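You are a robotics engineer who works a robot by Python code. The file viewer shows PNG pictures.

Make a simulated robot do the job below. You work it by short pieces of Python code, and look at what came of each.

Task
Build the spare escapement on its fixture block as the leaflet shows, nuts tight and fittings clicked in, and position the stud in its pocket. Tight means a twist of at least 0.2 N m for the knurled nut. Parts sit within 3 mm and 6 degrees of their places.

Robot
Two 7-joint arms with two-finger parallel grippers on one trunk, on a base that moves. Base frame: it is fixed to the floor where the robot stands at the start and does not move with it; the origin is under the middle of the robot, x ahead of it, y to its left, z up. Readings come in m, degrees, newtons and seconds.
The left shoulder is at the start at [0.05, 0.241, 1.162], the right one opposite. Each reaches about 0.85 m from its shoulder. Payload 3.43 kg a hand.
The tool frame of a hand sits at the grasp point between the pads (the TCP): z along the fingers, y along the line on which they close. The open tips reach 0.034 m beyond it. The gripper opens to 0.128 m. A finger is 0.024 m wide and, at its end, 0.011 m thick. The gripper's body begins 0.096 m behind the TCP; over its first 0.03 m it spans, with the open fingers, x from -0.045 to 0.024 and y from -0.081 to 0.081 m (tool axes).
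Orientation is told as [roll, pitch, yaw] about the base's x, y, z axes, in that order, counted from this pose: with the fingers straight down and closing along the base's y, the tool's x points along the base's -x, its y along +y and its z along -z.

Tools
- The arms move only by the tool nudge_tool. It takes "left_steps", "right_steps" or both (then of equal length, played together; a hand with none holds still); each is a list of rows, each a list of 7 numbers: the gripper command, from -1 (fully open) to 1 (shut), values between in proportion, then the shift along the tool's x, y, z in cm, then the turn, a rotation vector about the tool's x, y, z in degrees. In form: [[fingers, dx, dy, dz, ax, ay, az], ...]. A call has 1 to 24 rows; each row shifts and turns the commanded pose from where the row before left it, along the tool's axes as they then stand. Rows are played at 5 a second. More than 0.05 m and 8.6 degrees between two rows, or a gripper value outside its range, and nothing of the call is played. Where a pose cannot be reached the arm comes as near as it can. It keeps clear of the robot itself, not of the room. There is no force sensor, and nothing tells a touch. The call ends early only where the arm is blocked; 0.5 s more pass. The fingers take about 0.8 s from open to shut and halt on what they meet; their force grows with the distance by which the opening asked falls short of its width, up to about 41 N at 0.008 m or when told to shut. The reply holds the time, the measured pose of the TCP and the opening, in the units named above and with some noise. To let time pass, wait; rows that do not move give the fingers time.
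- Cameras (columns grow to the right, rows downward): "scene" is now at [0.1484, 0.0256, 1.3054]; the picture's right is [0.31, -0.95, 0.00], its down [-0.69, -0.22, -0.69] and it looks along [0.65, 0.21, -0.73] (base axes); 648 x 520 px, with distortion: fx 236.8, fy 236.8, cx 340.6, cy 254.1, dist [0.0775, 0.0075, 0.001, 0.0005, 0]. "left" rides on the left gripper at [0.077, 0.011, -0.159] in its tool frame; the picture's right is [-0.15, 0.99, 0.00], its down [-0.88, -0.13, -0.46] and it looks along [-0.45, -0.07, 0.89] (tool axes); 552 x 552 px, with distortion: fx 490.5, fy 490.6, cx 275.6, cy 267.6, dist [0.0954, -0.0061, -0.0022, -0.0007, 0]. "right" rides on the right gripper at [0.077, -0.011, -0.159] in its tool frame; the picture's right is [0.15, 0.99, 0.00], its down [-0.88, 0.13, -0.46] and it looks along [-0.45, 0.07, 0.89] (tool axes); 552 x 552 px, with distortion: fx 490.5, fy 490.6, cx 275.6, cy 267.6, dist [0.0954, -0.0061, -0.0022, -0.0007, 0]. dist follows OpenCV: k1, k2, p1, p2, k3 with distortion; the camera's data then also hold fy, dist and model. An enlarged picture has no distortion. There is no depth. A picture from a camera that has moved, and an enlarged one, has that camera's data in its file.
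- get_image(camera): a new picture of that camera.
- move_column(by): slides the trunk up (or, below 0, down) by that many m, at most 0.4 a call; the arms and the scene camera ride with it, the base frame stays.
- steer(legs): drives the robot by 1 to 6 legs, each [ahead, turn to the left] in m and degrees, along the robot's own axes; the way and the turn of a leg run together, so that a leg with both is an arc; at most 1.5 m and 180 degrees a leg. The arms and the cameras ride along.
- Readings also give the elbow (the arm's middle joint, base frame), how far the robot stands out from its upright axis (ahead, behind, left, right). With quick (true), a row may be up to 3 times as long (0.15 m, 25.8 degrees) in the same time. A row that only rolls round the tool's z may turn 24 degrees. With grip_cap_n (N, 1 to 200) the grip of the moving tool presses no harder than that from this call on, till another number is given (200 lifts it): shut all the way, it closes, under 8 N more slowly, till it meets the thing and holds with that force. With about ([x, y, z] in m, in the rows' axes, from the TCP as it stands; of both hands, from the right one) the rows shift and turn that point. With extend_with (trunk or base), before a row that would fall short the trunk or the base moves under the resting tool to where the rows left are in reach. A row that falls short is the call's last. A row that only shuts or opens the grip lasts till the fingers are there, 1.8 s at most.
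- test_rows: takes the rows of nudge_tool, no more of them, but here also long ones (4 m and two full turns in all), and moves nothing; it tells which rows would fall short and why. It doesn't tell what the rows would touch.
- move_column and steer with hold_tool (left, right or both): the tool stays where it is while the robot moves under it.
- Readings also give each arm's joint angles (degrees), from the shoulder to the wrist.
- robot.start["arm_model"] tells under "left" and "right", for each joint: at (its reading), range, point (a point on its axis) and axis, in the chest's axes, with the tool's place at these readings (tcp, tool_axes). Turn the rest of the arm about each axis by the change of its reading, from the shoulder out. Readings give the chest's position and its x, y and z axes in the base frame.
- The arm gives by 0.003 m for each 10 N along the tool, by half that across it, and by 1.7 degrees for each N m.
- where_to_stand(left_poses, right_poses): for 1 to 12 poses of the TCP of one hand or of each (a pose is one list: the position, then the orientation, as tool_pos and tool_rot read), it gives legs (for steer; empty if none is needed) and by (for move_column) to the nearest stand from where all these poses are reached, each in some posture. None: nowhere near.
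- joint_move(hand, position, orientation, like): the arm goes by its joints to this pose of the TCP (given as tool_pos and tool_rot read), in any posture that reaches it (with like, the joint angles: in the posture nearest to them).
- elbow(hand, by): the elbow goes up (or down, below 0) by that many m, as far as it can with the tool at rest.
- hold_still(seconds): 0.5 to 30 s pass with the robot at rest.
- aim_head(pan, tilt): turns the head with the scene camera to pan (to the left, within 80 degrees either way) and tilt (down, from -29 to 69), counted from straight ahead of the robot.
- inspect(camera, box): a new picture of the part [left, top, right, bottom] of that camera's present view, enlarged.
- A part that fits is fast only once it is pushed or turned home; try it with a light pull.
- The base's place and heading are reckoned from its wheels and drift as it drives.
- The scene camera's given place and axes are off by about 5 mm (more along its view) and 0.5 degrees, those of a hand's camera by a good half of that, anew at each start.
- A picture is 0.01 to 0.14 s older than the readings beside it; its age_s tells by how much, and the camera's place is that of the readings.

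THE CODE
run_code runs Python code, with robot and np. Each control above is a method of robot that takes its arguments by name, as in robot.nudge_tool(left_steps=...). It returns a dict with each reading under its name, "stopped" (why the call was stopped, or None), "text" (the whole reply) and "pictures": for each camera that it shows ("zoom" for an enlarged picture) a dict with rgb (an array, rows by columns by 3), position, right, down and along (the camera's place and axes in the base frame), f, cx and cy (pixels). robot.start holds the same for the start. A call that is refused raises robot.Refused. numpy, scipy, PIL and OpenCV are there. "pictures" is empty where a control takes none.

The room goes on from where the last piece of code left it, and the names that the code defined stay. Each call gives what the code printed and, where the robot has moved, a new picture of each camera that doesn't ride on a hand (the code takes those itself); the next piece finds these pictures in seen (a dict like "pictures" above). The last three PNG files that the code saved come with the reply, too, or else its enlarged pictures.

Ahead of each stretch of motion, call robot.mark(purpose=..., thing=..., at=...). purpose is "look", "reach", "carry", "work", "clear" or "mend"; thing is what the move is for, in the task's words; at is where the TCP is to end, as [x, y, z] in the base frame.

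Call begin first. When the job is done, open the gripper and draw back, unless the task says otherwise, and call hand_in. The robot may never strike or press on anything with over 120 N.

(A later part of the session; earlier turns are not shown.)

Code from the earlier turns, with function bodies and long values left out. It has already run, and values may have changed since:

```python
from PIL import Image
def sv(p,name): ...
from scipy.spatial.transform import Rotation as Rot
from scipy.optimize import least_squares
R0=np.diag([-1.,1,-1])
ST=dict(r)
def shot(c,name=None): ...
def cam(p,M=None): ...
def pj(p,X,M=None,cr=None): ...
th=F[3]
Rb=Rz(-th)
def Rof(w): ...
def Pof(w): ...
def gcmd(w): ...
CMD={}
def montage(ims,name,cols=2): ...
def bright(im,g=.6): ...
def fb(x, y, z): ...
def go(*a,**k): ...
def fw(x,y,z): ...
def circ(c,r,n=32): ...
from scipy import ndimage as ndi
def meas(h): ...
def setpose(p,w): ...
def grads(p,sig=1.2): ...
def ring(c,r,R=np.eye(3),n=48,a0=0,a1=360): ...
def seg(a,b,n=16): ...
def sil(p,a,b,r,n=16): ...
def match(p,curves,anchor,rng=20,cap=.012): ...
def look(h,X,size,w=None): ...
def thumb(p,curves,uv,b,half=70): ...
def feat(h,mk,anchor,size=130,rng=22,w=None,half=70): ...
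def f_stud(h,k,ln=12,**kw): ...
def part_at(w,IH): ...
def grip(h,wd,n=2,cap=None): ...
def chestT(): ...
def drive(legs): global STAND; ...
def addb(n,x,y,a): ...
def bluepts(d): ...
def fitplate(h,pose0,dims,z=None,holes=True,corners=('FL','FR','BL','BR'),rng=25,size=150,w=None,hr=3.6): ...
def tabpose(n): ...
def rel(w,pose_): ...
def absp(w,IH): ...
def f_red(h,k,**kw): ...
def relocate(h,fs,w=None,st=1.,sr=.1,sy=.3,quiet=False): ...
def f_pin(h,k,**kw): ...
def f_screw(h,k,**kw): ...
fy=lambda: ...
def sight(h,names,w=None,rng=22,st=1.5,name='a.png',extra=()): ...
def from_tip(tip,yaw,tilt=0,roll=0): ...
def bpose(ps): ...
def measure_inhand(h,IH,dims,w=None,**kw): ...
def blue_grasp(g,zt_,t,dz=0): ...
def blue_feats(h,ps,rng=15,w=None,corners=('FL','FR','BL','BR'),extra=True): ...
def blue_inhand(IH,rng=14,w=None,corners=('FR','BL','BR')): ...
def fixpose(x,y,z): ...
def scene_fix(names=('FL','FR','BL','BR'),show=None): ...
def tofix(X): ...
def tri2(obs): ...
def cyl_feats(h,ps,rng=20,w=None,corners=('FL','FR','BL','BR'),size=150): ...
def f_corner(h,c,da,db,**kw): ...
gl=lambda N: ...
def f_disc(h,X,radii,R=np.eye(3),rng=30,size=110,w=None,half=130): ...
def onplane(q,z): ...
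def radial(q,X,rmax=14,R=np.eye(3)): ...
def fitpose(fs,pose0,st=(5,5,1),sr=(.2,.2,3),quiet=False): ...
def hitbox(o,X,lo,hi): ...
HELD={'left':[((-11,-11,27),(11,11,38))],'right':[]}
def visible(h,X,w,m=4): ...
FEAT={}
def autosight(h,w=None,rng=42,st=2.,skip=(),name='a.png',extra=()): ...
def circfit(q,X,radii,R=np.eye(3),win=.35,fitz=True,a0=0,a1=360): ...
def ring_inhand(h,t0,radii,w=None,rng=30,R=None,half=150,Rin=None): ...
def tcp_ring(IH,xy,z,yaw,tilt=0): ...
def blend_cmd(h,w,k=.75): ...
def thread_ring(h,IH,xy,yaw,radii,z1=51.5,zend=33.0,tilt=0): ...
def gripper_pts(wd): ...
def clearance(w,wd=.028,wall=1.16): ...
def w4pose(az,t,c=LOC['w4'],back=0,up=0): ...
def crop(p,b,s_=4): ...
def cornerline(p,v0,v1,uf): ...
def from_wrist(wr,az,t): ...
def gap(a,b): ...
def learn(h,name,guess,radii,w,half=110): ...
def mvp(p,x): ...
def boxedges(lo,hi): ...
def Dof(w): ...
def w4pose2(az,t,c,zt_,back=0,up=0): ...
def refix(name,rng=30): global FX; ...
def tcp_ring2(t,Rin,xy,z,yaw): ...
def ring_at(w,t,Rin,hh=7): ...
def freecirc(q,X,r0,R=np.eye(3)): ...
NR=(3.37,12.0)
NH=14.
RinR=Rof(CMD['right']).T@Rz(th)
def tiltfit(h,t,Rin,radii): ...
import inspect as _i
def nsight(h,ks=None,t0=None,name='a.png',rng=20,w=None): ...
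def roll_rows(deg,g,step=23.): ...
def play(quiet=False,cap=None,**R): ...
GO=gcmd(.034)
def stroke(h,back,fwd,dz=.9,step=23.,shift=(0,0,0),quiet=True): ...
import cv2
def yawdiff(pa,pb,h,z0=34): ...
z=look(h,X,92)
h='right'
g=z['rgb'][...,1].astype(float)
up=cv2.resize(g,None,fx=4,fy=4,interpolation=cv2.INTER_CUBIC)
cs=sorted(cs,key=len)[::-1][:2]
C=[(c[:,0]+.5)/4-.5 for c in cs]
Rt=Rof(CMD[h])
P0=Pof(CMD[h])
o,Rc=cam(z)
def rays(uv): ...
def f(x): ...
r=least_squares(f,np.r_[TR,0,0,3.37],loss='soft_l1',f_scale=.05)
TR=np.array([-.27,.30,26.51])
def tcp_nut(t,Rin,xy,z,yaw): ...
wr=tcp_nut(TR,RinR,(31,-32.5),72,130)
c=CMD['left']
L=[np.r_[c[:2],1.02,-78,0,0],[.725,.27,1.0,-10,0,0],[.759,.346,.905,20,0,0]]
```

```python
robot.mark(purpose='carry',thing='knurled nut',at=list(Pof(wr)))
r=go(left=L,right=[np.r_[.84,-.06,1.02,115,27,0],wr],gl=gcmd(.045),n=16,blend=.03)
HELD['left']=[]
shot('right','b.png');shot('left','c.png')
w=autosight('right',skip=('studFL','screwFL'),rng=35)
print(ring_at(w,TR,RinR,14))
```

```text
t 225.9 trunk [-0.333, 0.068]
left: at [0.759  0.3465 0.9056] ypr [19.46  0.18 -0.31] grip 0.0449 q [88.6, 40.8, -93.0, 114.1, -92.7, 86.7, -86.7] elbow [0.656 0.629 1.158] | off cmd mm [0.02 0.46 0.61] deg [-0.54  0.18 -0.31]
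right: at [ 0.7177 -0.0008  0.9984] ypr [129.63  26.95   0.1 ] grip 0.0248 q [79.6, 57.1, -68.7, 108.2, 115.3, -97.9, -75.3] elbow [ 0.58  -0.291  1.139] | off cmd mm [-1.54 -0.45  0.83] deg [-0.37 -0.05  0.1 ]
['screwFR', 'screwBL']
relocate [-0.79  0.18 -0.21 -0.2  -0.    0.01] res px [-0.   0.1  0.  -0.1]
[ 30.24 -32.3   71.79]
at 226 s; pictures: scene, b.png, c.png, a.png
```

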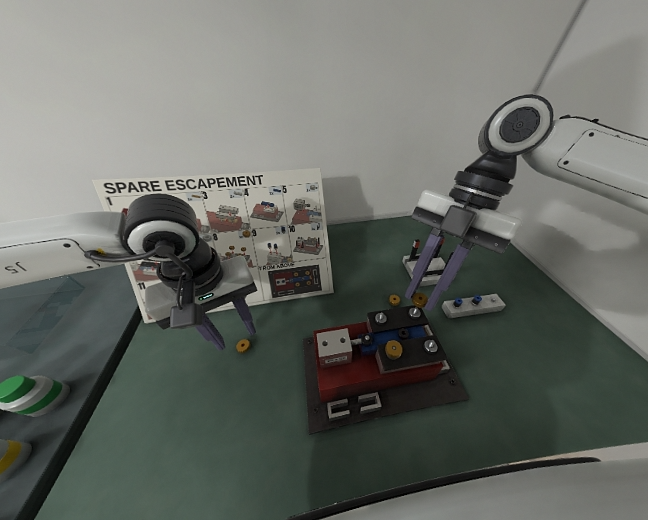

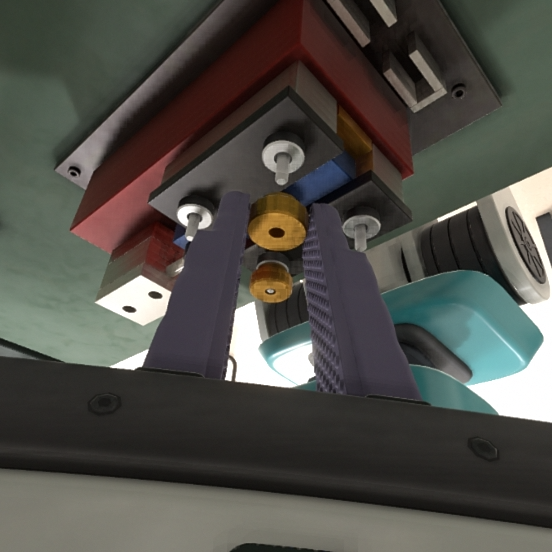

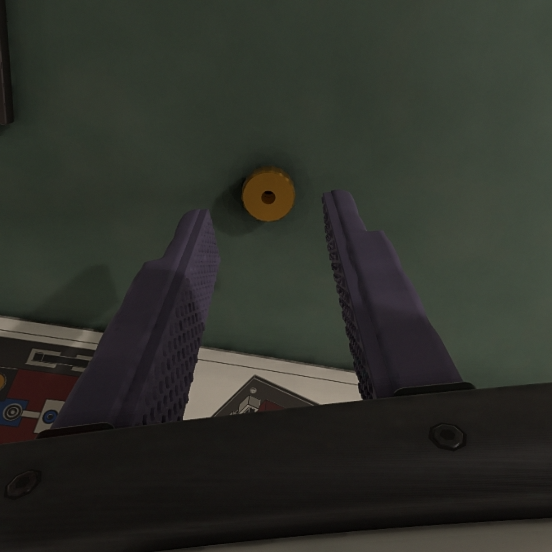

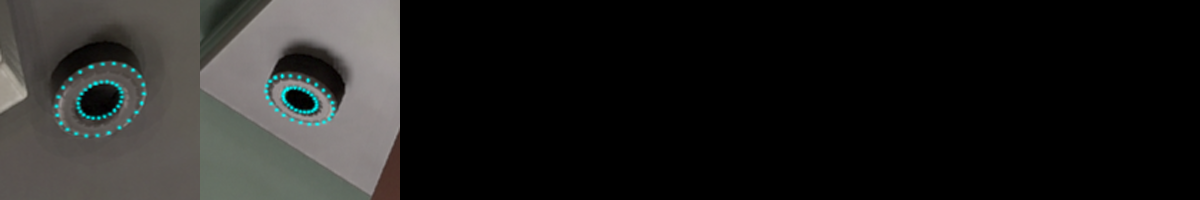

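```python
fs=[FEAT[k][1]('right',rng=8,w=w) for k in ['studBR','studFR','screwFR','screwBL','port1','port2']]
w=relocate('right',fs,CMD['right'],st=2.);print(ring_at(w,TR,RinR,14))
def nut_on_table(h,xy,z=.8332):
    X=Rb.T@np.r_[xy,z];q=f_disc(h,X,NR,np.eye(3),45,130,None,130);Y,n_,e_=circfit(q,X,NR);print('nut',np.round(Rb@Y,4),n_,round(e_,2));return Rb@Y,q
Y2,q=nut_on_table('left',(.759,.346))
montage([f['th'] for f in fs]+[q['th']],'a.png',4)
z=look('right',fw(-31,32.5,48),92,w);Image.fromarray(bright(z['rgb'],.7)[::-1,::-1]).save('b.png')
```

```text
relocate [-0.11 -0.16  0.74 -0.15  0.07  0.  ] res px [ 0.1 -0.8  0.3  0.3 -0.7  0.1  3.6 -3.   0.1  0.5 -0.7  1. ]
[ 30.88 -32.6   72.76]
nut [0.7592 0.3443 0.8327] 167 0.21
at 226 s; pictures: a.png, b.png
```

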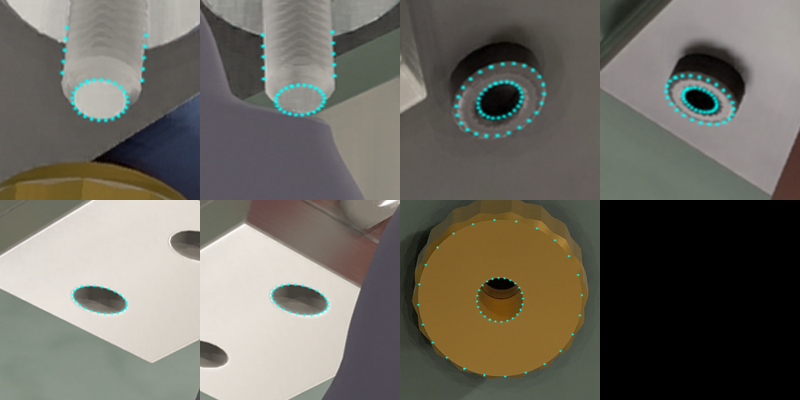

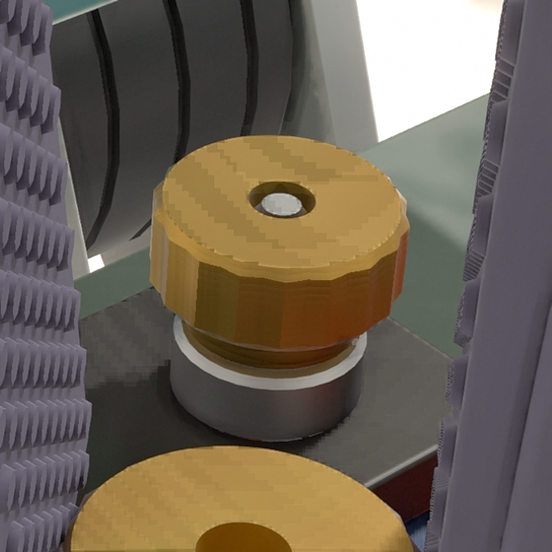

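```python
blend_cmd('right',w,.7)
def tcp_at(Y,t,yaw,tilt=0):
    w=np.r_[0,0,0,yaw,tilt,0.];w[:3]=np.array(Y)-Rb@Rof(w)@np.array(t,float)/1000;return w
wl=tcp_at(Y2,(-.4,-.7,23.3),20)
robot.mark(purpose='reach',thing='knurled nut',at=list(Pof(wl)))
r=go(left=[wl],right=[tcp_nut(TR,RinR,(31,-32.5),59,130)],gl=gcmd(.038),v=.015)
fs=[FEAT[k][1]('right',rng=15) for k in ['studFR','screwFR','port2','port1']]
w=relocate('right',fs,CMD['right'],st=2.);print(ring_at(w,TR,RinR,14))
t,q=ring_inhand('left',(-.4,-.7,23.3),NR,rng=35)
montage([f['th'] for f in fs]+[q['th']],'a.png',5)
z=look('right',fw(31,-32.5,58),110,w);sv(z,'b.png')
```

```text
t 227.4 trunk [-0.333, 0.068]
left: at [0.7582 0.3456 0.8567] ypr [19.48  0.25 -0.16] grip 0.0377 q [83.4, 39.9, -96.1, 112.3, -98.8, 82.3, -86.8] elbow [0.657 0.626 1.133] | off cmd mm [-0.38  0.86  0.64] deg [-0.52  0.25 -0.16]
right: at [0.7193 0.0008 0.9842] ypr [129.74  27.06   0.11] grip 0.0248 q [77.9, 57.3, -69.3, 108.5, 113.9, -96.5, -76.2] elbow [ 0.579 -0.289  1.134] | off cmd mm [ 0.1   1.15 -0.38] deg [-0.26  0.06  0.11]
relocate [-0.29  0.28 -0.23 -0.09  0.   -0.05] res px [ 5.2 16.  -0.5 -0.1 -0.6  0.   0.4 -0.1]
[ 30.75 -32.18  58.77]
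left ring top in hand [ 0.64 -0.37 23.52] 172 0.22
at 227 s; pictures: scene, a.png, b.png
```

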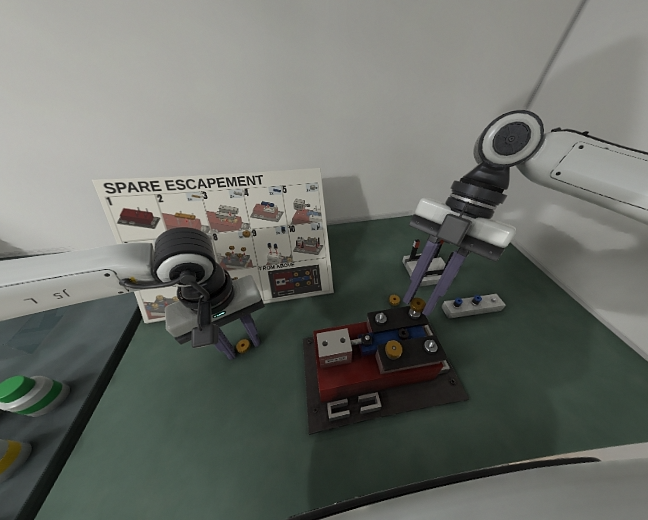

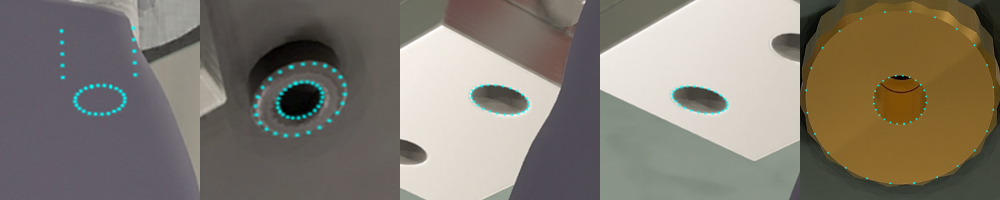

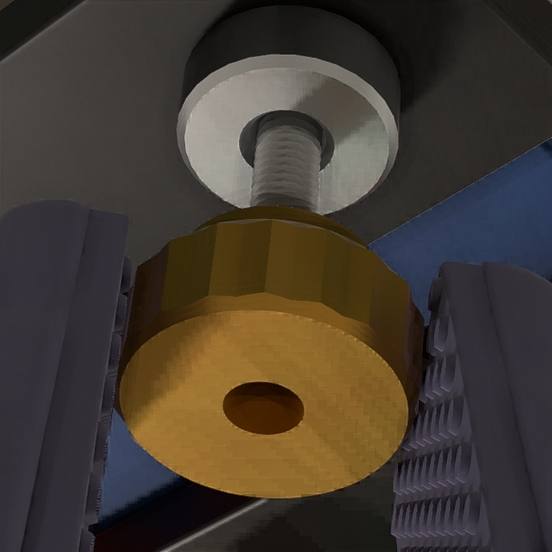

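```python
blend_cmd('right',w,.6)
wl=CMD['left'].copy();wl[:3]+=Rb@Rof(wl)@np.array([.8,0,0])/1000
robot.mark(purpose='carry',thing='knurled nut',at=list(Pof(tcp_nut(TR,RinR,(31,-32.5),48,130))))
r=go(left=[wl],right=[tcp_nut(TR,RinR,(31,-32.5),48.3,130)],gl=1,v=.003)
fs=[FEAT[k][1]('right',rng=15) for k in ['screwFR','port2','port1']]
w=relocate('right',fs,CMD['right'],st=2.)
t2,q2=ring_inhand('right',TR,NR,rng=15,Rin=RinR);print(ring_at(w,t2,RinR,14))
t,q=ring_inhand('left',(-.4,-.7,23.3),NR,rng=25)
montage([f['th'] for f in fs]+[q2['th'],q['th']],'a.png',5)
```

```text
t 228.6 trunk [-0.333, 0.068]
left: at [0.7582 0.3453 0.8575] ypr [19.49  0.34 -0.21] grip 0.0247 q [83.4, 40.0, -96.1, 112.5, -98.9, 82.3, -86.7] elbow [0.654 0.628 1.135] | off cmd mm [0.33 0.75 1.46] deg [-0.51  0.34 -0.21]
right: at [0.719  0.0008 0.9743] ypr [130.22  27.08   0.1 ] grip 0.0248 q [76.8, 57.2, -69.7, 108.2, 112.9, -95.9, -77.4] elbow [ 0.58  -0.292  1.13 ] | off cmd mm [-0.23  1.14  0.45] deg [0.22 0.08 0.1 ]
relocate [ 0.27  0.16  1.13  0.47  0.   -0.01] res px [-0.  -0.2 -0.2  0.2  0.3 -0. ]
right ring top in hand [-0.21  0.31 26.38] 177 0.29
[ 31.27 -32.49  49.52]
left ring top in hand [ 0.52 -0.77 23.32] 169 0.25
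at 229 s; pictures: scene, a.png
```

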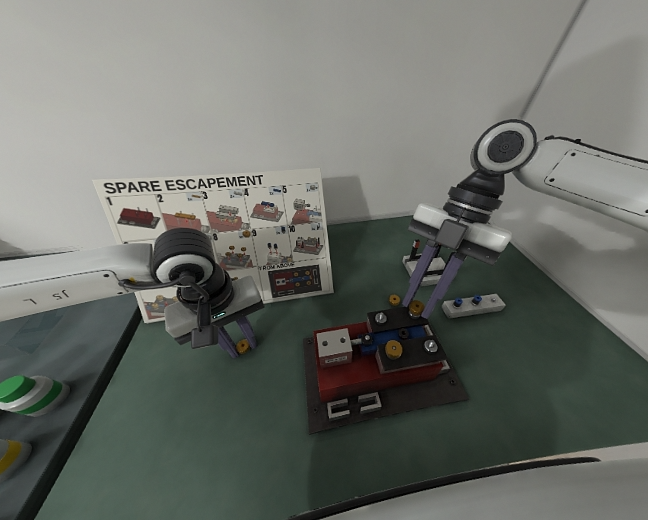

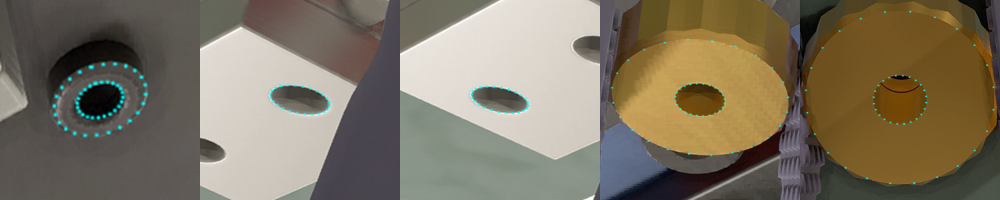

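```python
TL=t.copy();IL=(TL+[0,0,NH],R0);HELD['left']=[((-14,-13,22),(14,13,38))]
blend_cmd('right',np.r_[w[:3],CMD['right'][3:]],.5)
robot.mark(purpose='work',thing='knurled nut',at=list(Pof(tcp_at(fb(31,-32.5,62),(0,.3,23.3),150))))
grip('right',.036,n=1)
top=fb(31,-32.5,62.3)
Rw=[tcp_at(top,(0,.3,26.0-2.7*s),130+25*s,27*(1-s)) for s in (.33,.66,1)]
c=CMD['left']
r=go(left=[np.r_[c[:2],.92,25,0,0],[.735,.315,1.0,70,0,0]],right=Rw,blend=.004)
shot('right','b.png')
t2,q2=ring_inhand('right',(0,.3,23.3),NR,rng=35)
w=autosight('right',skip=('studFL','studBR'),rng=25,extra=[q2]);print(part_at(w,(t2+[0,0,NH],R0)))
```

```text
right opening 0.0358 t 229.2
t 231.4 trunk [-0.333, 0.068]
left: at [0.7342 0.3145 1.0002] ypr [69.63  0.23 -0.15] grip 0.0247 q [100.8, 35.8, -88.1, 115.5, -78.8, 93.8, -29.8] elbow [0.665 0.606 1.213] | off cmd mm [-0.75 -0.45  0.24] deg [-0.37  0.23 -0.15]
right: at [0.7106 0.0079 0.9746] ypr [154.8    0.1    0.27] grip 0.0358 q [84.8, 50.7, -74.4, 125.2, 94.0, -101.5, -81.0] elbow [ 0.61  -0.27   1.151] | off cmd mm [-0.64 -1.24  0.95] deg [-0.2   0.1   0.27]
right ring top in hand [-0.33 -0.77 22.9 ] 178 0.23
['screwBR']
relocate [-0.7  -0.96  0.19 -0.02  0.    0.01] res px [0.1 0. ]
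(array([ 30.45, -32.35,  48.89]), array([155.03,  -0.  ,   0.01]))
at 231 s; pictures: scene, b.png, a.png
```

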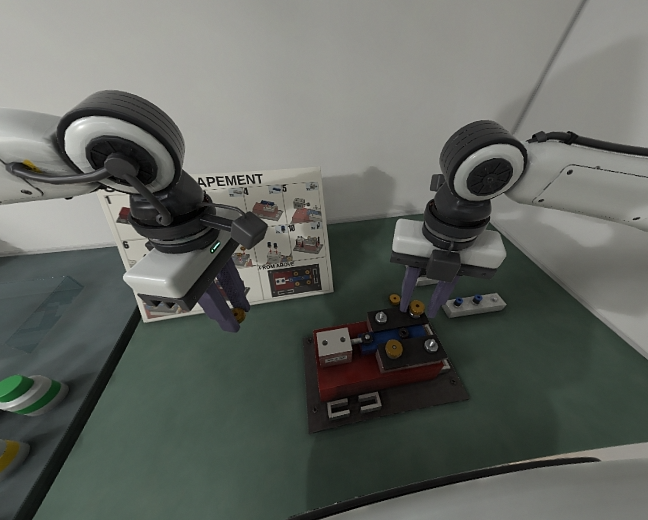

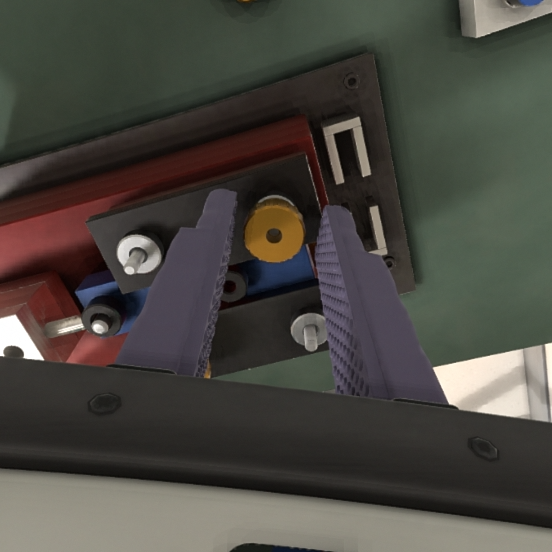

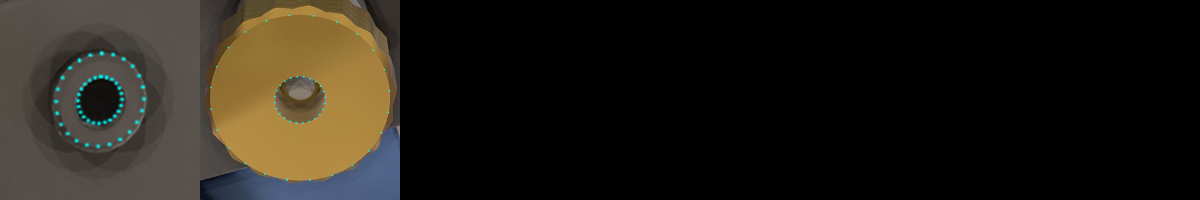

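```python
h='right'
rows=[[GO,0,-.09,0,0,0,-8]]+roll_rows(-(236-163),GO)+[[1,0,0,0,0,0,0]]
r=play(right=rows)
t2,q2=ring_inhand('right',(0,.3,23.3),NR,rng=25)
print(robot.test_rows(right_steps=[[1,0,0,.22,0,0,8]]+roll_rows(312,1))['text'])
```

```text
t 233.4
right: at [0.71   0.0099 0.9739] ypr [236.38   0.23  -0.03] grip 0.0241 q [82.1, 50.1, -72.1, 125.3, 92.7, -102.8, -162.2] elbow [ 0.611 -0.265  1.14 ] | off cmd mm [-1.63 -0.11  0.26] deg [ 0.38  0.23 -0.03]
right ring top in hand [ 0.15  0.38 23.41] 171 0.19
every row is in reach
at 233 s; pictures: scene, 1958_zoom.png
```

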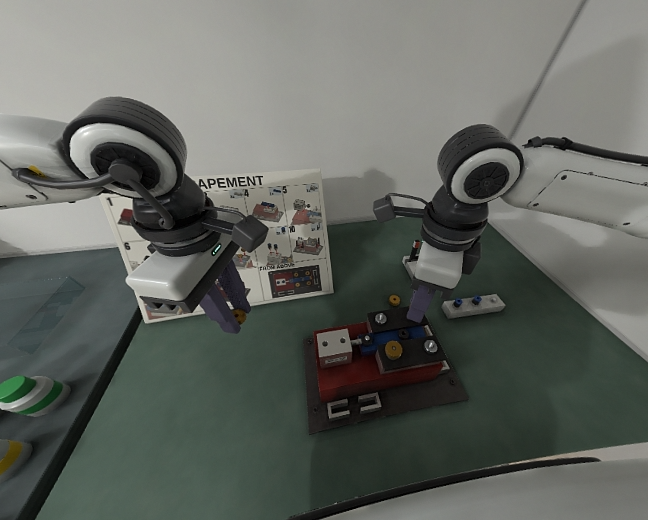

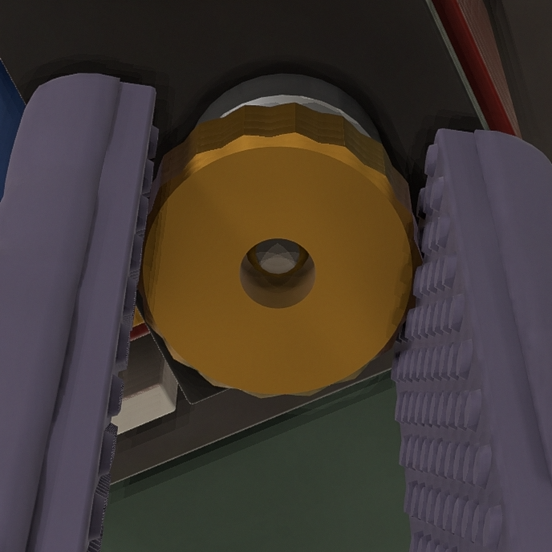

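```python
r=play(right=[[1,0,0,.22,0,0,8]]+roll_rows(314,1))
shot('right','b.png')
def nsight2(h,ks,t0,name='a.png'):
    fs=[FEAT[k][1](h,rng=20) for k in ks];w1=relocate(h,fs,CMD[h],st=2.)
    t,q=ring_inhand(h,t0,NR,rng=20);pos=part_at(w1,(t+[0,0,NH],R0))[0];print('nut bottom',pos)
    montage([f['th'] for f in fs]+[q['th']],name,6);return w1,t,pos
print([k for k in FEAT if visible('right',FEAT[k][0](),CMD['right'])])
```

```text
t 237.2
right: at [0.7102 0.0098 0.9717] ypr [-85.99   0.26   0.14] grip 0.024 q [84.8, 50.8, -76.1, 125.5, 92.9, -100.0, 160.1] elbow [ 0.609 -0.271  1.156] | off cmd mm [-1.43 -0.18  0.23] deg [0.01 0.26 0.14]
['studFL', 'studFR', 'studBL', 'boss']
at 237 s; pictures: scene, b.png
```

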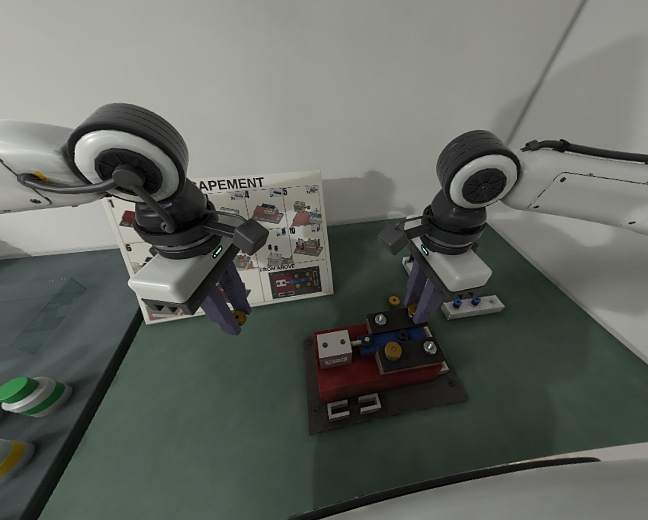

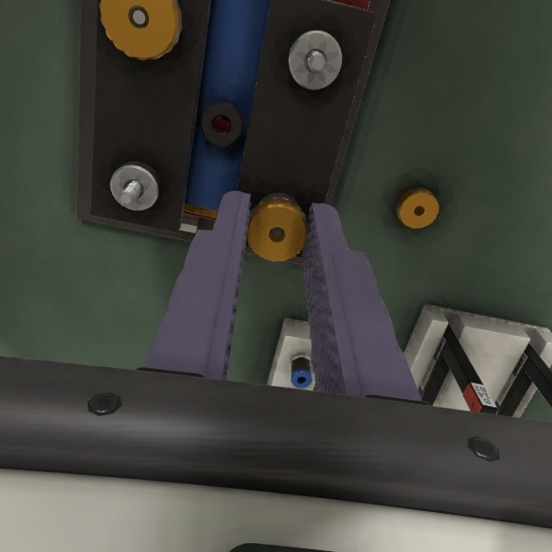

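```python
FEAT['nutFL']=(lambda:fw(-31,32.5,57.1),lambda h,rng=20,w=None:f_disc(h,fw(-31,32.5,57.1),NR,rng=rng,size=130,w=w,half=130))
KS=['studFR','studBL']
w,t,pos=nsight2('right',KS,(0,.3,23.3));print(ST['trunk travel left (down, up)'])
zs=[pos[2]]
for k in range(3):
    if pos[2]>47.6 or pos[2]<43.9 or (k and zs[-2]-zs[-1]<.5): break
    r=stroke('right',325 if k else 322,325 if k else 322,.9,shift=(0,0,np.clip(23.3-t[2],-1.5,1.5)))
    if r.get('stopped'): break
    w,t,pos=nsight2('right',KS,(0,.3,23.3));zs.append(pos[2])
print(zs)
```

```text
relocate [-0.83 -1.3  -0.    0.14  0.   -0.  ] res px [ 0.1  0.1 -0.1 -0. ]
right ring top in hand [ 0.14  0.38 23.42] 169 0.21
nut bottom [ 31.05 -32.54  45.97]
[-0.338, 0.063]
gripped 0.0241 q7 -162.3
t 245.6
right: at [0.7096 0.009  0.9706] ypr [-85.89   0.05  -0.04] grip 0.0241 q [83.3, 50.7, -74.9, 125.6, 92.3, -100.5, 159.9] elbow [ 0.609 -0.266  1.151] | off cmd mm [-1.98 -0.92  0.14] deg [ 0.11  0.05 -0.04]
relocate [-0.87 -0.69 -0.93  0.29  0.   -0.  ] res px [ 0.1  0.1 -0.2 -0.1]
right ring top in hand [-0.45  0.38 22.29] 166 0.19
nut bottom [ 31.04 -32.53  45.15]
gripped 0.0247 q7 -165.2
t 254.3
right: at [0.7098 0.0089 0.97  ] ypr [-86.07   0.21  -0.17] grip 0.0247 q [83.2, 50.5, -74.6, 125.4, 92.4, -101.0, 160.1] elbow [ 0.61  -0.265  1.152] | off cmd mm [-1.84 -1.09 -0.49] deg [-0.07  0.21 -0.17]
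relocate [-0.76 -1.61 -1.1   0.09  0.    0.  ] res px [ 0.1  0.  -0.1  0. ]
right ring top in hand [ 0.54  0.38 22.96] 163 0.18
nut bottom [ 31.08 -32.46  44.42]
gripped 0.0245 q7 -165.2
t 262.8
right: at [0.7104 0.0096 0.9698] ypr [-85.97   0.17   0.02] grip 0.0245 q [82.6, 50.6, -74.4, 125.6, 91.8, -100.8, 160.0] elbow [ 0.612 -0.267  1.15 ] | off cmd mm [-1.24 -0.38 -0.14] deg [0.03 0.17 0.02]
relocate [-0.82 -1.1  -1.46  0.29  0.    0.  ] res px [ 0.2  0.1 -0.2 -0.1]
right ring top in hand [ 0.03  0.38 22.98] 167 0.19
nut bottom [ 31.06 -32.45  43.48]
[np.float64(45.97), np.float64(45.15), np.float64(44.42), np.float64(43.48)]
at 263 s; pictures: scene, a.png
```

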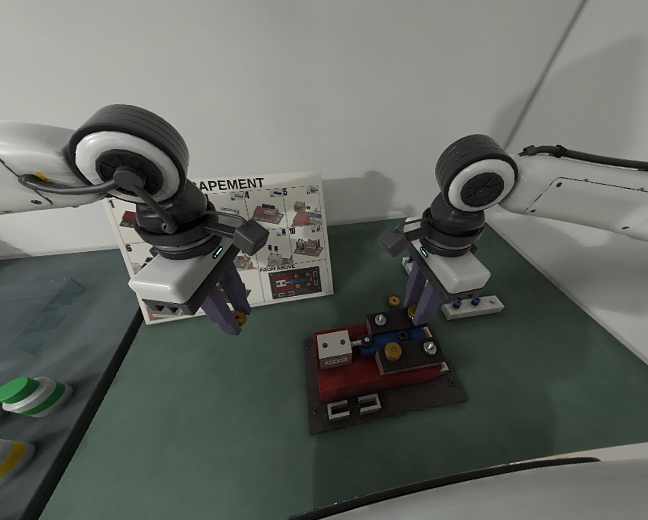

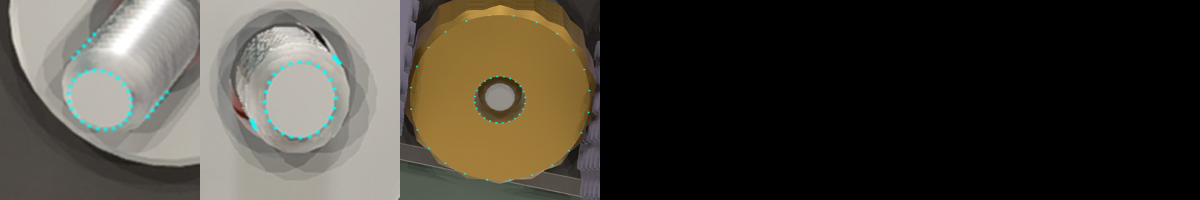

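```python
r=stroke('right',250,250,.4,shift=(0,0,.3))
w,t,pos=nsight2('right',KS,(0,.3,23.3));print(ST['right_joint angles'])
z=look('right',Pof(w)+Rof(w)@t/1000,92,w);sv(z,'b.png')
```

```text
gripped 0.0244 q7 -90.2
t 270.1
right: at [0.7098 0.0087 0.9706] ypr [-85.32   0.29  -0.06] grip 0.0245 q [83.0, 50.4, -74.3, 125.4, 92.3, -101.2, 159.3] elbow [ 0.61  -0.264  1.147] | off cmd mm [-1.8  -1.26  0.71] deg [ 0.68  0.29 -0.06]
relocate [-0.75 -2.01 -0.73  0.32  0.   -0.  ] res px [ 0.1  0.1 -0.2 -0.1]
right ring top in hand [ 0.2   0.36 24.04] 169 0.19
nut bottom [ 31.1  -33.2   43.05]
[83.0, 50.4, -74.3, 125.4, 92.3, -101.2, 159.3]
at 270 s; pictures: scene, a.png, b.png
```

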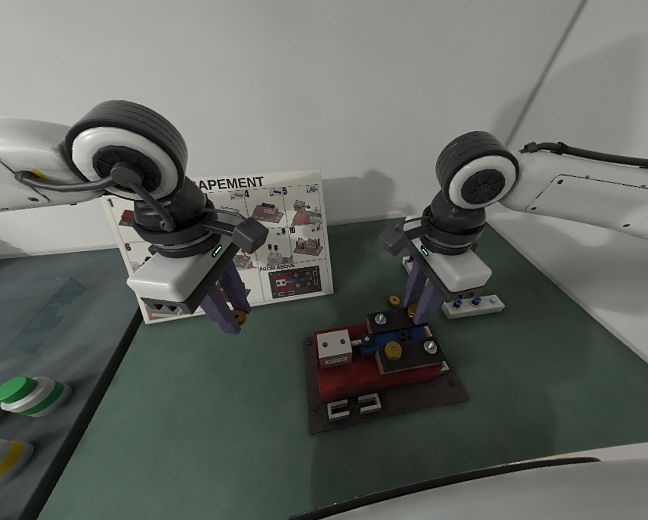

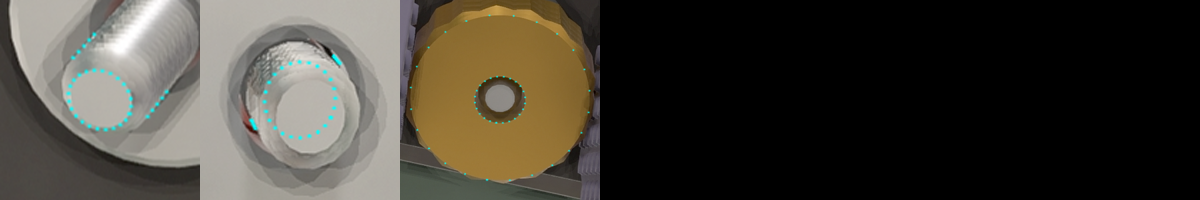

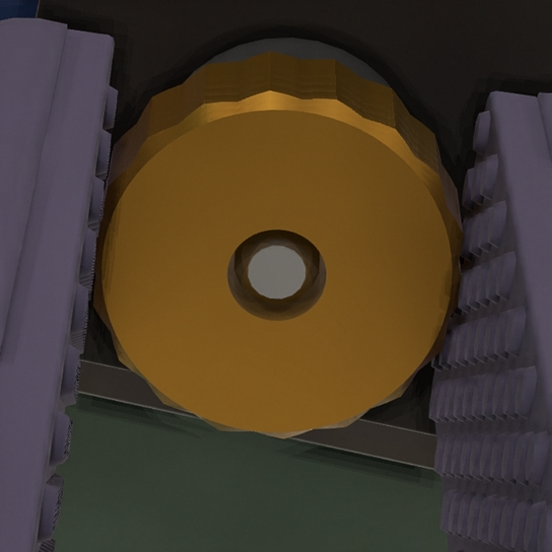

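```python
Y3,q=nut_on_table('right',(.809,-.004))
robot.mark(purpose='clear',thing='knurled nut',at=list(Pof(CMD['right'])+[0,0,.04]))
grip('right',.042,n=1);print(ST['right_joint angles'])
c=CMD['right'];HELD['right']=[]
wr=tcp_at(Y3+[0,0,.035],(0,.3,23.3),0)
robot.mark(purpose='reach',thing='knurled nut',at=list(Pof(wr)))
r=go(right=[np.r_[c[:2],1.012,-80,0,0],[.80,-.003,1.0,-35,0,0],wr],blend=.025)
Y3,q=nut_on_table('right',Y3[:2]);montage([q['th']],'a.png',1);shot('right','b.png');
```

```text
nut [ 0.8079 -0.0031  0.8343] 180 0.19
right opening 0.0418 t 270.6
[83.0, 50.5, -74.3, 125.4, 92.3, -101.1, 159.7]
t 273.4 trunk [-0.333, 0.068]
right: at [ 0.8064 -0.0026  0.8919] ypr [-0.02 -0.15  0.26] grip 0.0418 q [80.3, 45.1, -83.9, 103.5, 83.4, -90.8, 57.4] elbow [ 0.627 -0.242  1.128] | off cmd mm [-1.43  0.72 -0.73] deg [-0.02 -0.15  0.26]
nut [ 0.8072 -0.0035  0.8344] 173 0.2
at 273 s; pictures: scene, a.png, b.png
```

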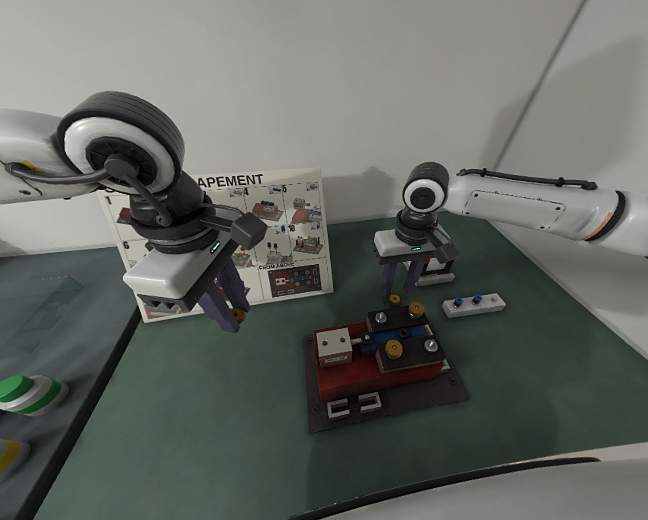

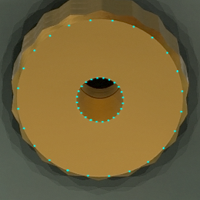

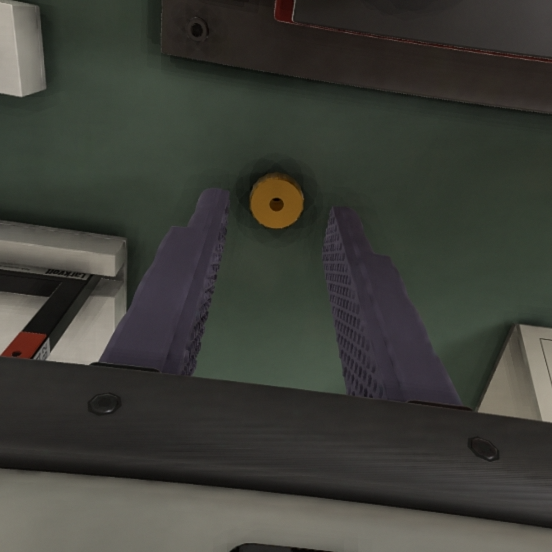

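```python
wr=tcp_at(Y3,(0,.3,23.3),0);wr[2]=min(wr[2],.8572)
go(right=[wr],gr=gcmd(.038),v=.015)
t,q=ring_inhand('right',(0,.3,23.3),NR,rng=35)
if np.abs(t-[0,.3,23.3]).max()<2.5:
    grip('right',None,n=1)
    TR,q=ring_inhand('right',t,NR,rng=25);IR=(TR+[0,0,NH],R0);HELD['right']=[((-14,-13,22),(14,13,38))]
    wr=tcp_ring(IR,(-31,-32.5),64,110);c=CMD['right']
    W=[np.r_[c[:2],1.01,25,0,0],np.r_[wr[:2]+[.02,0],1.015,95,0,0],wr]
    go(right=W,dry=True)
montage([q['th']],'a.png',1)
```

```text
t 274.6 trunk [-0.333, 0.068]
right: at [ 0.8035 -0.0029  0.8573] ypr [-0.12 -0.17  0.21] grip 0.0376 q [76.7, 44.8, -85.4, 102.8, 80.0, -87.4, 57.3] elbow [ 0.627 -0.245  1.108] | off cmd mm [-3.67  0.89  0.11] deg [-0.12 -0.17  0.21]
right ring top in hand [-1.07  0.04 23.59] 175 0.2
right opening 0.0251 t 275.4
right ring top in hand [-1.03  0.38 23.61] 170 0.19
16 rows every row is in reach
at 275 s; pictures: scene, a.png
```

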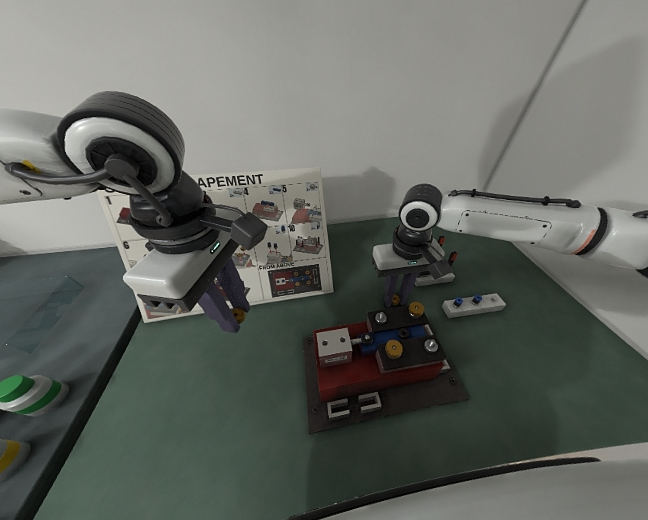

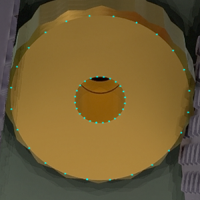

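```python
robot.mark(purpose='carry',thing='knurled nut',at=list(Pof(wr)))
r=go(right=W,blend=.02)
FEAT['nutBR']=(lambda:fw(31,-32.5,57.1),lambda h,rng=20,w=None:f_disc(h,fw(31,-32.5,57.1),NR,rng=rng,size=130,w=w,half=130))
shot('right','b.png')
t,q=ring_inhand('right',TR,NR,rng=20)
w=autosight('right',skip=('studFL','studBR','boss'),rng=30,extra=[q]);print(part_at(w,(t+[0,0,NH],R0)))
```

```text
t 279.0 trunk [-0.333, 0.068]
right: at [0.6499 0.0076 0.9888] ypr [109.95   0.06   0.21] grip 0.0251 q [87.7, 54.1, -71.9, 137.0, 101.2, -102.1, -26.6] elbow [ 0.597 -0.279  1.161] | off cmd mm [ 0.09 -0.48 -0.84] deg [-0.05  0.06  0.21]
right ring top in hand [-1.04  0.38 23.66] 179 0.13
['screwFR', 'studBL', 'nutBR']
relocate [ 0.4  -0.44 -0.53 -0.09  0.07  0.03] res px [ 0.1  0.7  0.7  0.3 -0.7 -0.9]
(array([-30.64, -32.89,  63.42]), array([109.97,  -0.07,   0.03]))
at 279 s; pictures: scene, b.png, a.png
```

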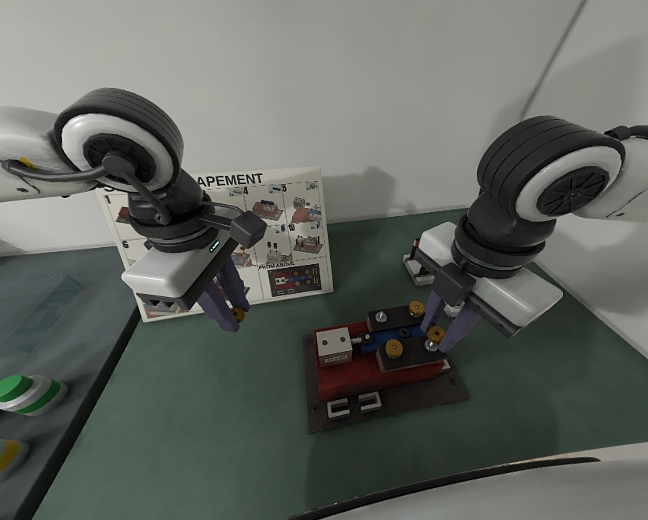

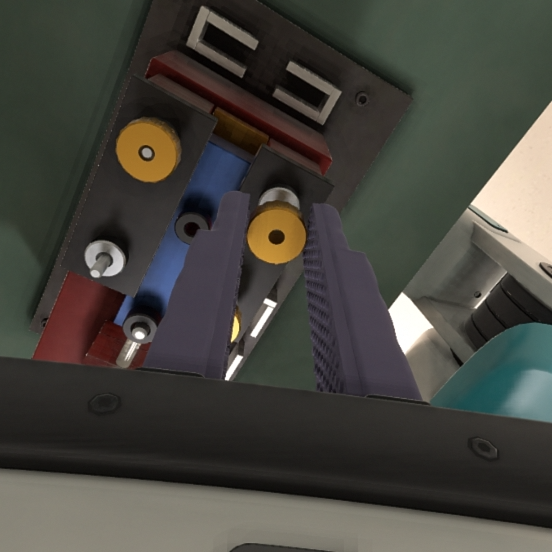

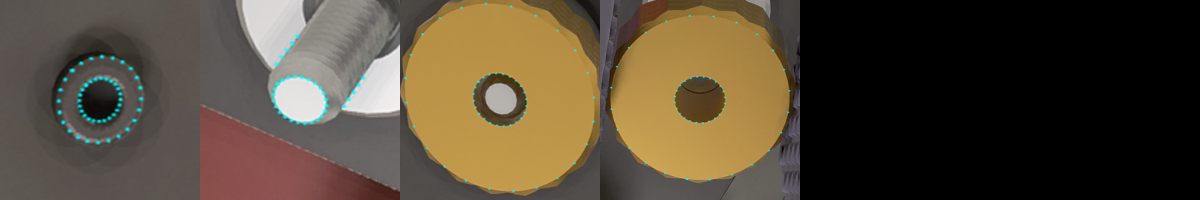

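```python
TR=t;IR=(TR+[0,0,NH],R0)
blend_cmd('right',w,.6)
go(right=[tcp_ring(IR,(-31,-32.5),57.5,110),tcp_ring(IR,(-31,-32.5),52.5,110)],v=.003,blend=.001)
w,t,pos=nsight2('right',['screwFR','studBL','nutBR'],TR)
if pos[2]<54 and abs(t[2]-TR[2])<.8:
    blend_cmd('right',w,.4)
    go(right=[tcp_ring(IR,(-31,-32.5),46,110)],v=.003)
    w,t,pos=nsight2('right',['screwFR','studBL','nutBR'],TR)
    print(robot.test_rows(right_steps=roll_rows(188,1))['text'])
```

```text
t 280.4 trunk [-0.333, 0.068]
right: at [0.6503 0.0082 0.9789] ypr [109.79  -0.11   0.16] grip 0.0251 q [86.1, 54.4, -73.0, 137.6, 98.9, -101.1, -26.6] elbow [ 0.596 -0.278  1.155] | off cmd mm [0.47 0.09 0.68] deg [-0.21 -0.11  0.16]
relocate [ 0.05 -0.49 -0.96 -0.14  0.07  0.04] res px [ 0.1  0.8  0.7  0.3 -0.7 -0.8]
right ring top in hand [-1.03  0.38 23.63] 180 0.22
nut bottom [-30.98 -32.97  51.58]
t 281.4 trunk [-0.333, 0.068]
right: at [0.6488 0.0085 0.9745] ypr [110.38  -0.03   0.03] grip 0.0251 q [85.5, 54.5, -73.3, 138.0, 97.9, -100.7, -27.0] elbow [ 0.593 -0.283  1.153] | off cmd mm [-0.99  0.4   2.75] deg [ 0.38 -0.03  0.03]
relocate [-0.07  0.11  1.24  0.28  0.04 -0.01] res px [-0.1  0.3  0.4  0.7 -0.3 -0.8]
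right ring top in hand [-1.05  0.37 23.79] 179 0.16
nut bottom [-31.07 -32.35  47.11]
every row is in reach
at 281 s; pictures: scene, a.png
```

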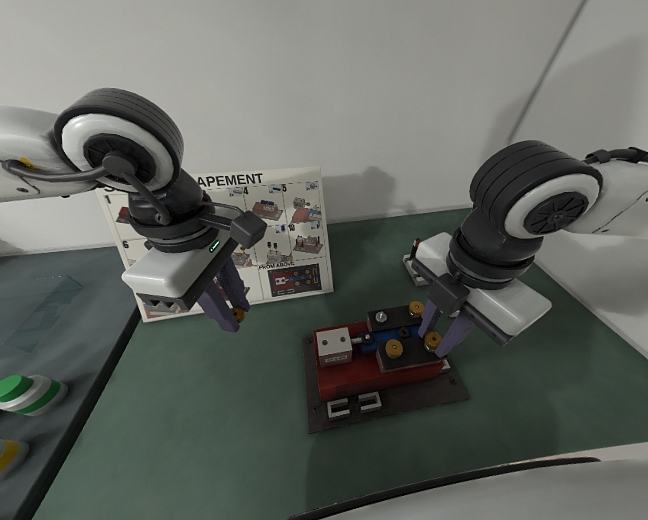

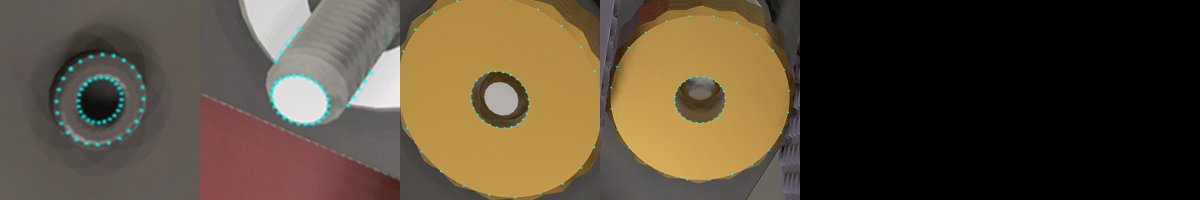

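```python
robot.mark(purpose='work',thing='knurled nut',at=list(Pof(CMD['right'])))
r=play(right=[[1,-.09,0,.06,0,0,8]]+roll_rows(180,1))
vis=[k for k in FEAT if k not in('studFL','studBR','studFR','boss') and visible('right',FEAT[k][0](),CMD['right'])];print(vis)
shot('right','b.png')
KS=vis
w,t,pos=nsight2('right',KS,TR)
```

```text
t 283.8
right: at [0.6481 0.0113 0.9735] ypr [-77.82  -0.17  -0.05] grip 0.0251 q [92.1, 55.2, -80.5, 138.0, 99.3, -96.3, 160.7] elbow [ 0.591 -0.282  1.172] | off cmd mm [-1.42  2.33  2.35] deg [ 0.18 -0.17 -0.05]
['studBL', 'nutFL', 'nutBR']
relocate [-0.95  0.93  1.51  0.36 -0.02  0.01] res px [ 1.  -0.  -0.6  0.4 -0.3 -0.5]
right ring top in hand [-0.99  0.36 23.66] 167 0.2
nut bottom [-30.98 -32.45  46.92]
at 284 s; pictures: scene, b.png, a.png
```

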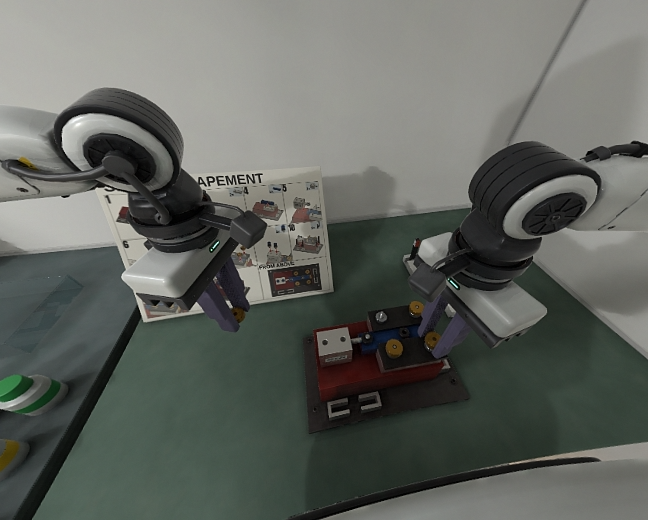

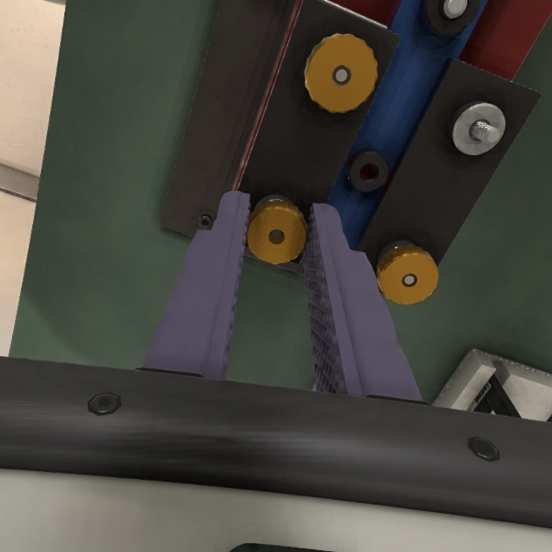

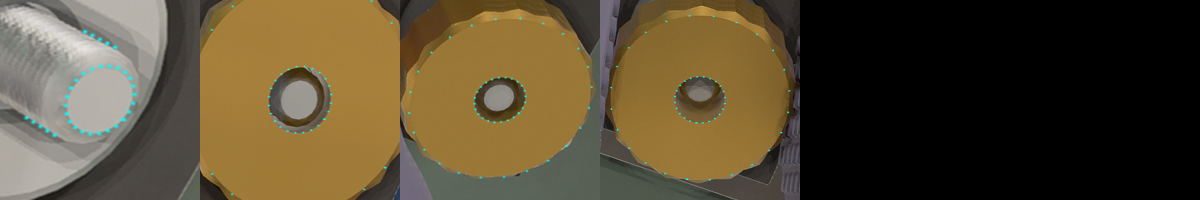

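```python
zs=[pos[2]];up=1.2
for k in range(4):
    if pos[2]<43.35 or (k and zs[-2]-zs[-1]<.45): break
    r=stroke('right',328,328,.9,shift=(0,0,up))
    if r.get('stopped'): break
    w,t,pos=nsight2('right',KS,(0,.3,23.3));zs.append(pos[2]);up=np.clip(23.3-t[2],-1.5,1.5)*.8
print(zs)
```

```text
gripped 0.0251 q7 -166.3
t 292.1
right: at [0.6468 0.0098 0.972 ] ypr [-78.17   0.17   0.16] grip 0.0251 q [92.3, 55.1, -81.1, 138.2, 98.7, -96.2, 161.2] elbow [ 0.592 -0.282  1.173] | off cmd mm [-2.69  0.84  0.56] deg [-0.17  0.17  0.16]
relocate [-0.83 -0.05  0.43  0.04  0.01 -0.  ] res px [-0.1 -0.1  0.1 -0.   0.   0.2]
right ring top in hand [-0.02  0.39 23.77] 162 0.17
nut bottom [-31.04 -32.5   46.02]
gripped 0.0251 q7 -165.8
t 300.8
right: at [0.6476 0.0095 0.9701] ypr [-77.82  -0.     0.09] grip 0.0251 q [90.6, 55.4, -80.3, 138.3, 97.9, -96.4, 160.6] elbow [ 0.59  -0.284  1.168] | off cmd mm [-1.95  0.56 -0.02] deg [ 0.18 -0.    0.09]
relocate [-0.76 -0.23 -0.04  0.39 -0.01  0.  ] res px [ 0.3 -0.1 -0.2  0.3 -0.1 -0.2]
right ring top in hand [ 0.21  0.39 22.9 ] 169 0.2
nut bottom [-31.03 -32.45  45.15]
gripped 0.0251 q7 -166.2
t 309.3
right: at [0.6467 0.0101 0.9705] ypr [-78.03   0.05   0.14] grip 0.0251 q [91.5, 55.2, -80.5, 138.2, 98.5, -96.5, 161.0] elbow [ 0.595 -0.285  1.17 ] | off cmd mm [-2.85  1.2   0.94] deg [-0.03  0.05  0.14]
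relocate [-0.77 -0.26  0.5   0.18 -0.    0.  ] res px [ 0.2 -0.2 -0.1  0.2 -0.1  0. ]
right ring top in hand [ 0.21  0.39 23.74] 163 0.17
nut bottom [-31.03 -32.47  44.27]
gripped 0.0247 q7 -166.6
t 317.9
right: at [0.6471 0.0092 0.9676] ypr [-77.41   0.15  -0.04] grip 0.0249 q [89.2, 55.1, -79.4, 138.2, 97.2, -97.0, 160.4] elbow [ 0.594 -0.283  1.166] | off cmd mm [-2.41  0.26 -0.71] deg [ 0.59  0.15 -0.04]
relocate [-0.69 -0.57  0.13  0.78  0.01 -0.  ] res px [-0.1 -0.3  0.   0.1  0.1  0.2]
right ring top in hand [ 0.54  0.37 23.16] 165 0.19
nut bottom [-31.05 -32.48  43.23]
[np.float64(46.92), np.float64(46.02), np.float64(45.15), np.float64(44.27), np.float64(43.23)]
at 318 s; pictures: scene, a.png
```

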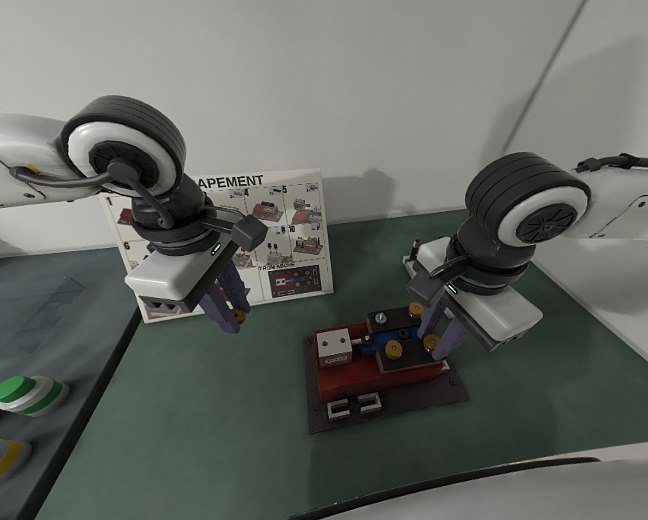

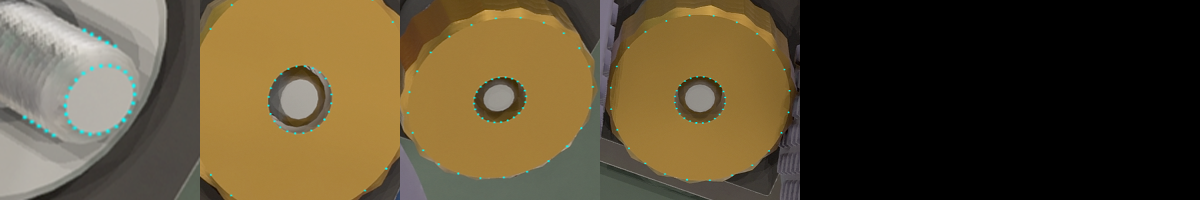

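```python
def unwrapnut(h,w,t):
    X=Pof(w)+Rof(w)@t/1000;p=look(h,X,95,w);A=np.radians(np.arange(0,360,.5))+th;rs=np.linspace(11,13.6,40)
    G=X+np.stack([rs[:,None]*np.cos(A),rs[:,None]*np.sin(A),-np.clip(rs[:,None]-12,0,1)+0*A],-1).reshape(-1,3)/1000
    uv=pj(p,G);im=np.stack([ndi.map_coordinates(p['rgb'][...,c].astype(float),[uv[:,1],uv[:,0]],order=1) for c in range(3)],-1).reshape(40,-1,3)
    return bright(im.astype(np.uint8),.6),p
u1,p1=unwrapnut('right',w,t)
r=play(right=[[1,0,0,0,0,0,8]])
w,t,pos=nsight2('right',KS,t)
u2,p2=unwrapnut('right',w,t)
Image.fromarray(np.concatenate([u1,u2])).resize((1440,320)).save('b.png');montage([p1['rgb'],p2['rgb']],'c.png',2)
```

```text
t 318.4
right: at [0.6478 0.0099 0.9698] ypr [-85.67   0.13  -0.03] grip 0.0243 q [89.3, 55.1, -79.5, 138.2, 97.2, -97.0, 168.7] elbow [ 0.594 -0.283  1.166] | off cmd mm [-1.69  0.97  1.47] deg [ 0.33  0.13 -0.03]
relocate [-0.76 -0.49  0.    0.39  0.01 -0.  ] res px [-0.1 -0.3  0.   0.2  0.1  0.2]
right ring top in hand [ 0.49  0.39 23.11] 162 0.23
nut bottom [-31.01 -32.48  43.14]
at 318 s; pictures: scene, a.png, b.png, c.png
```

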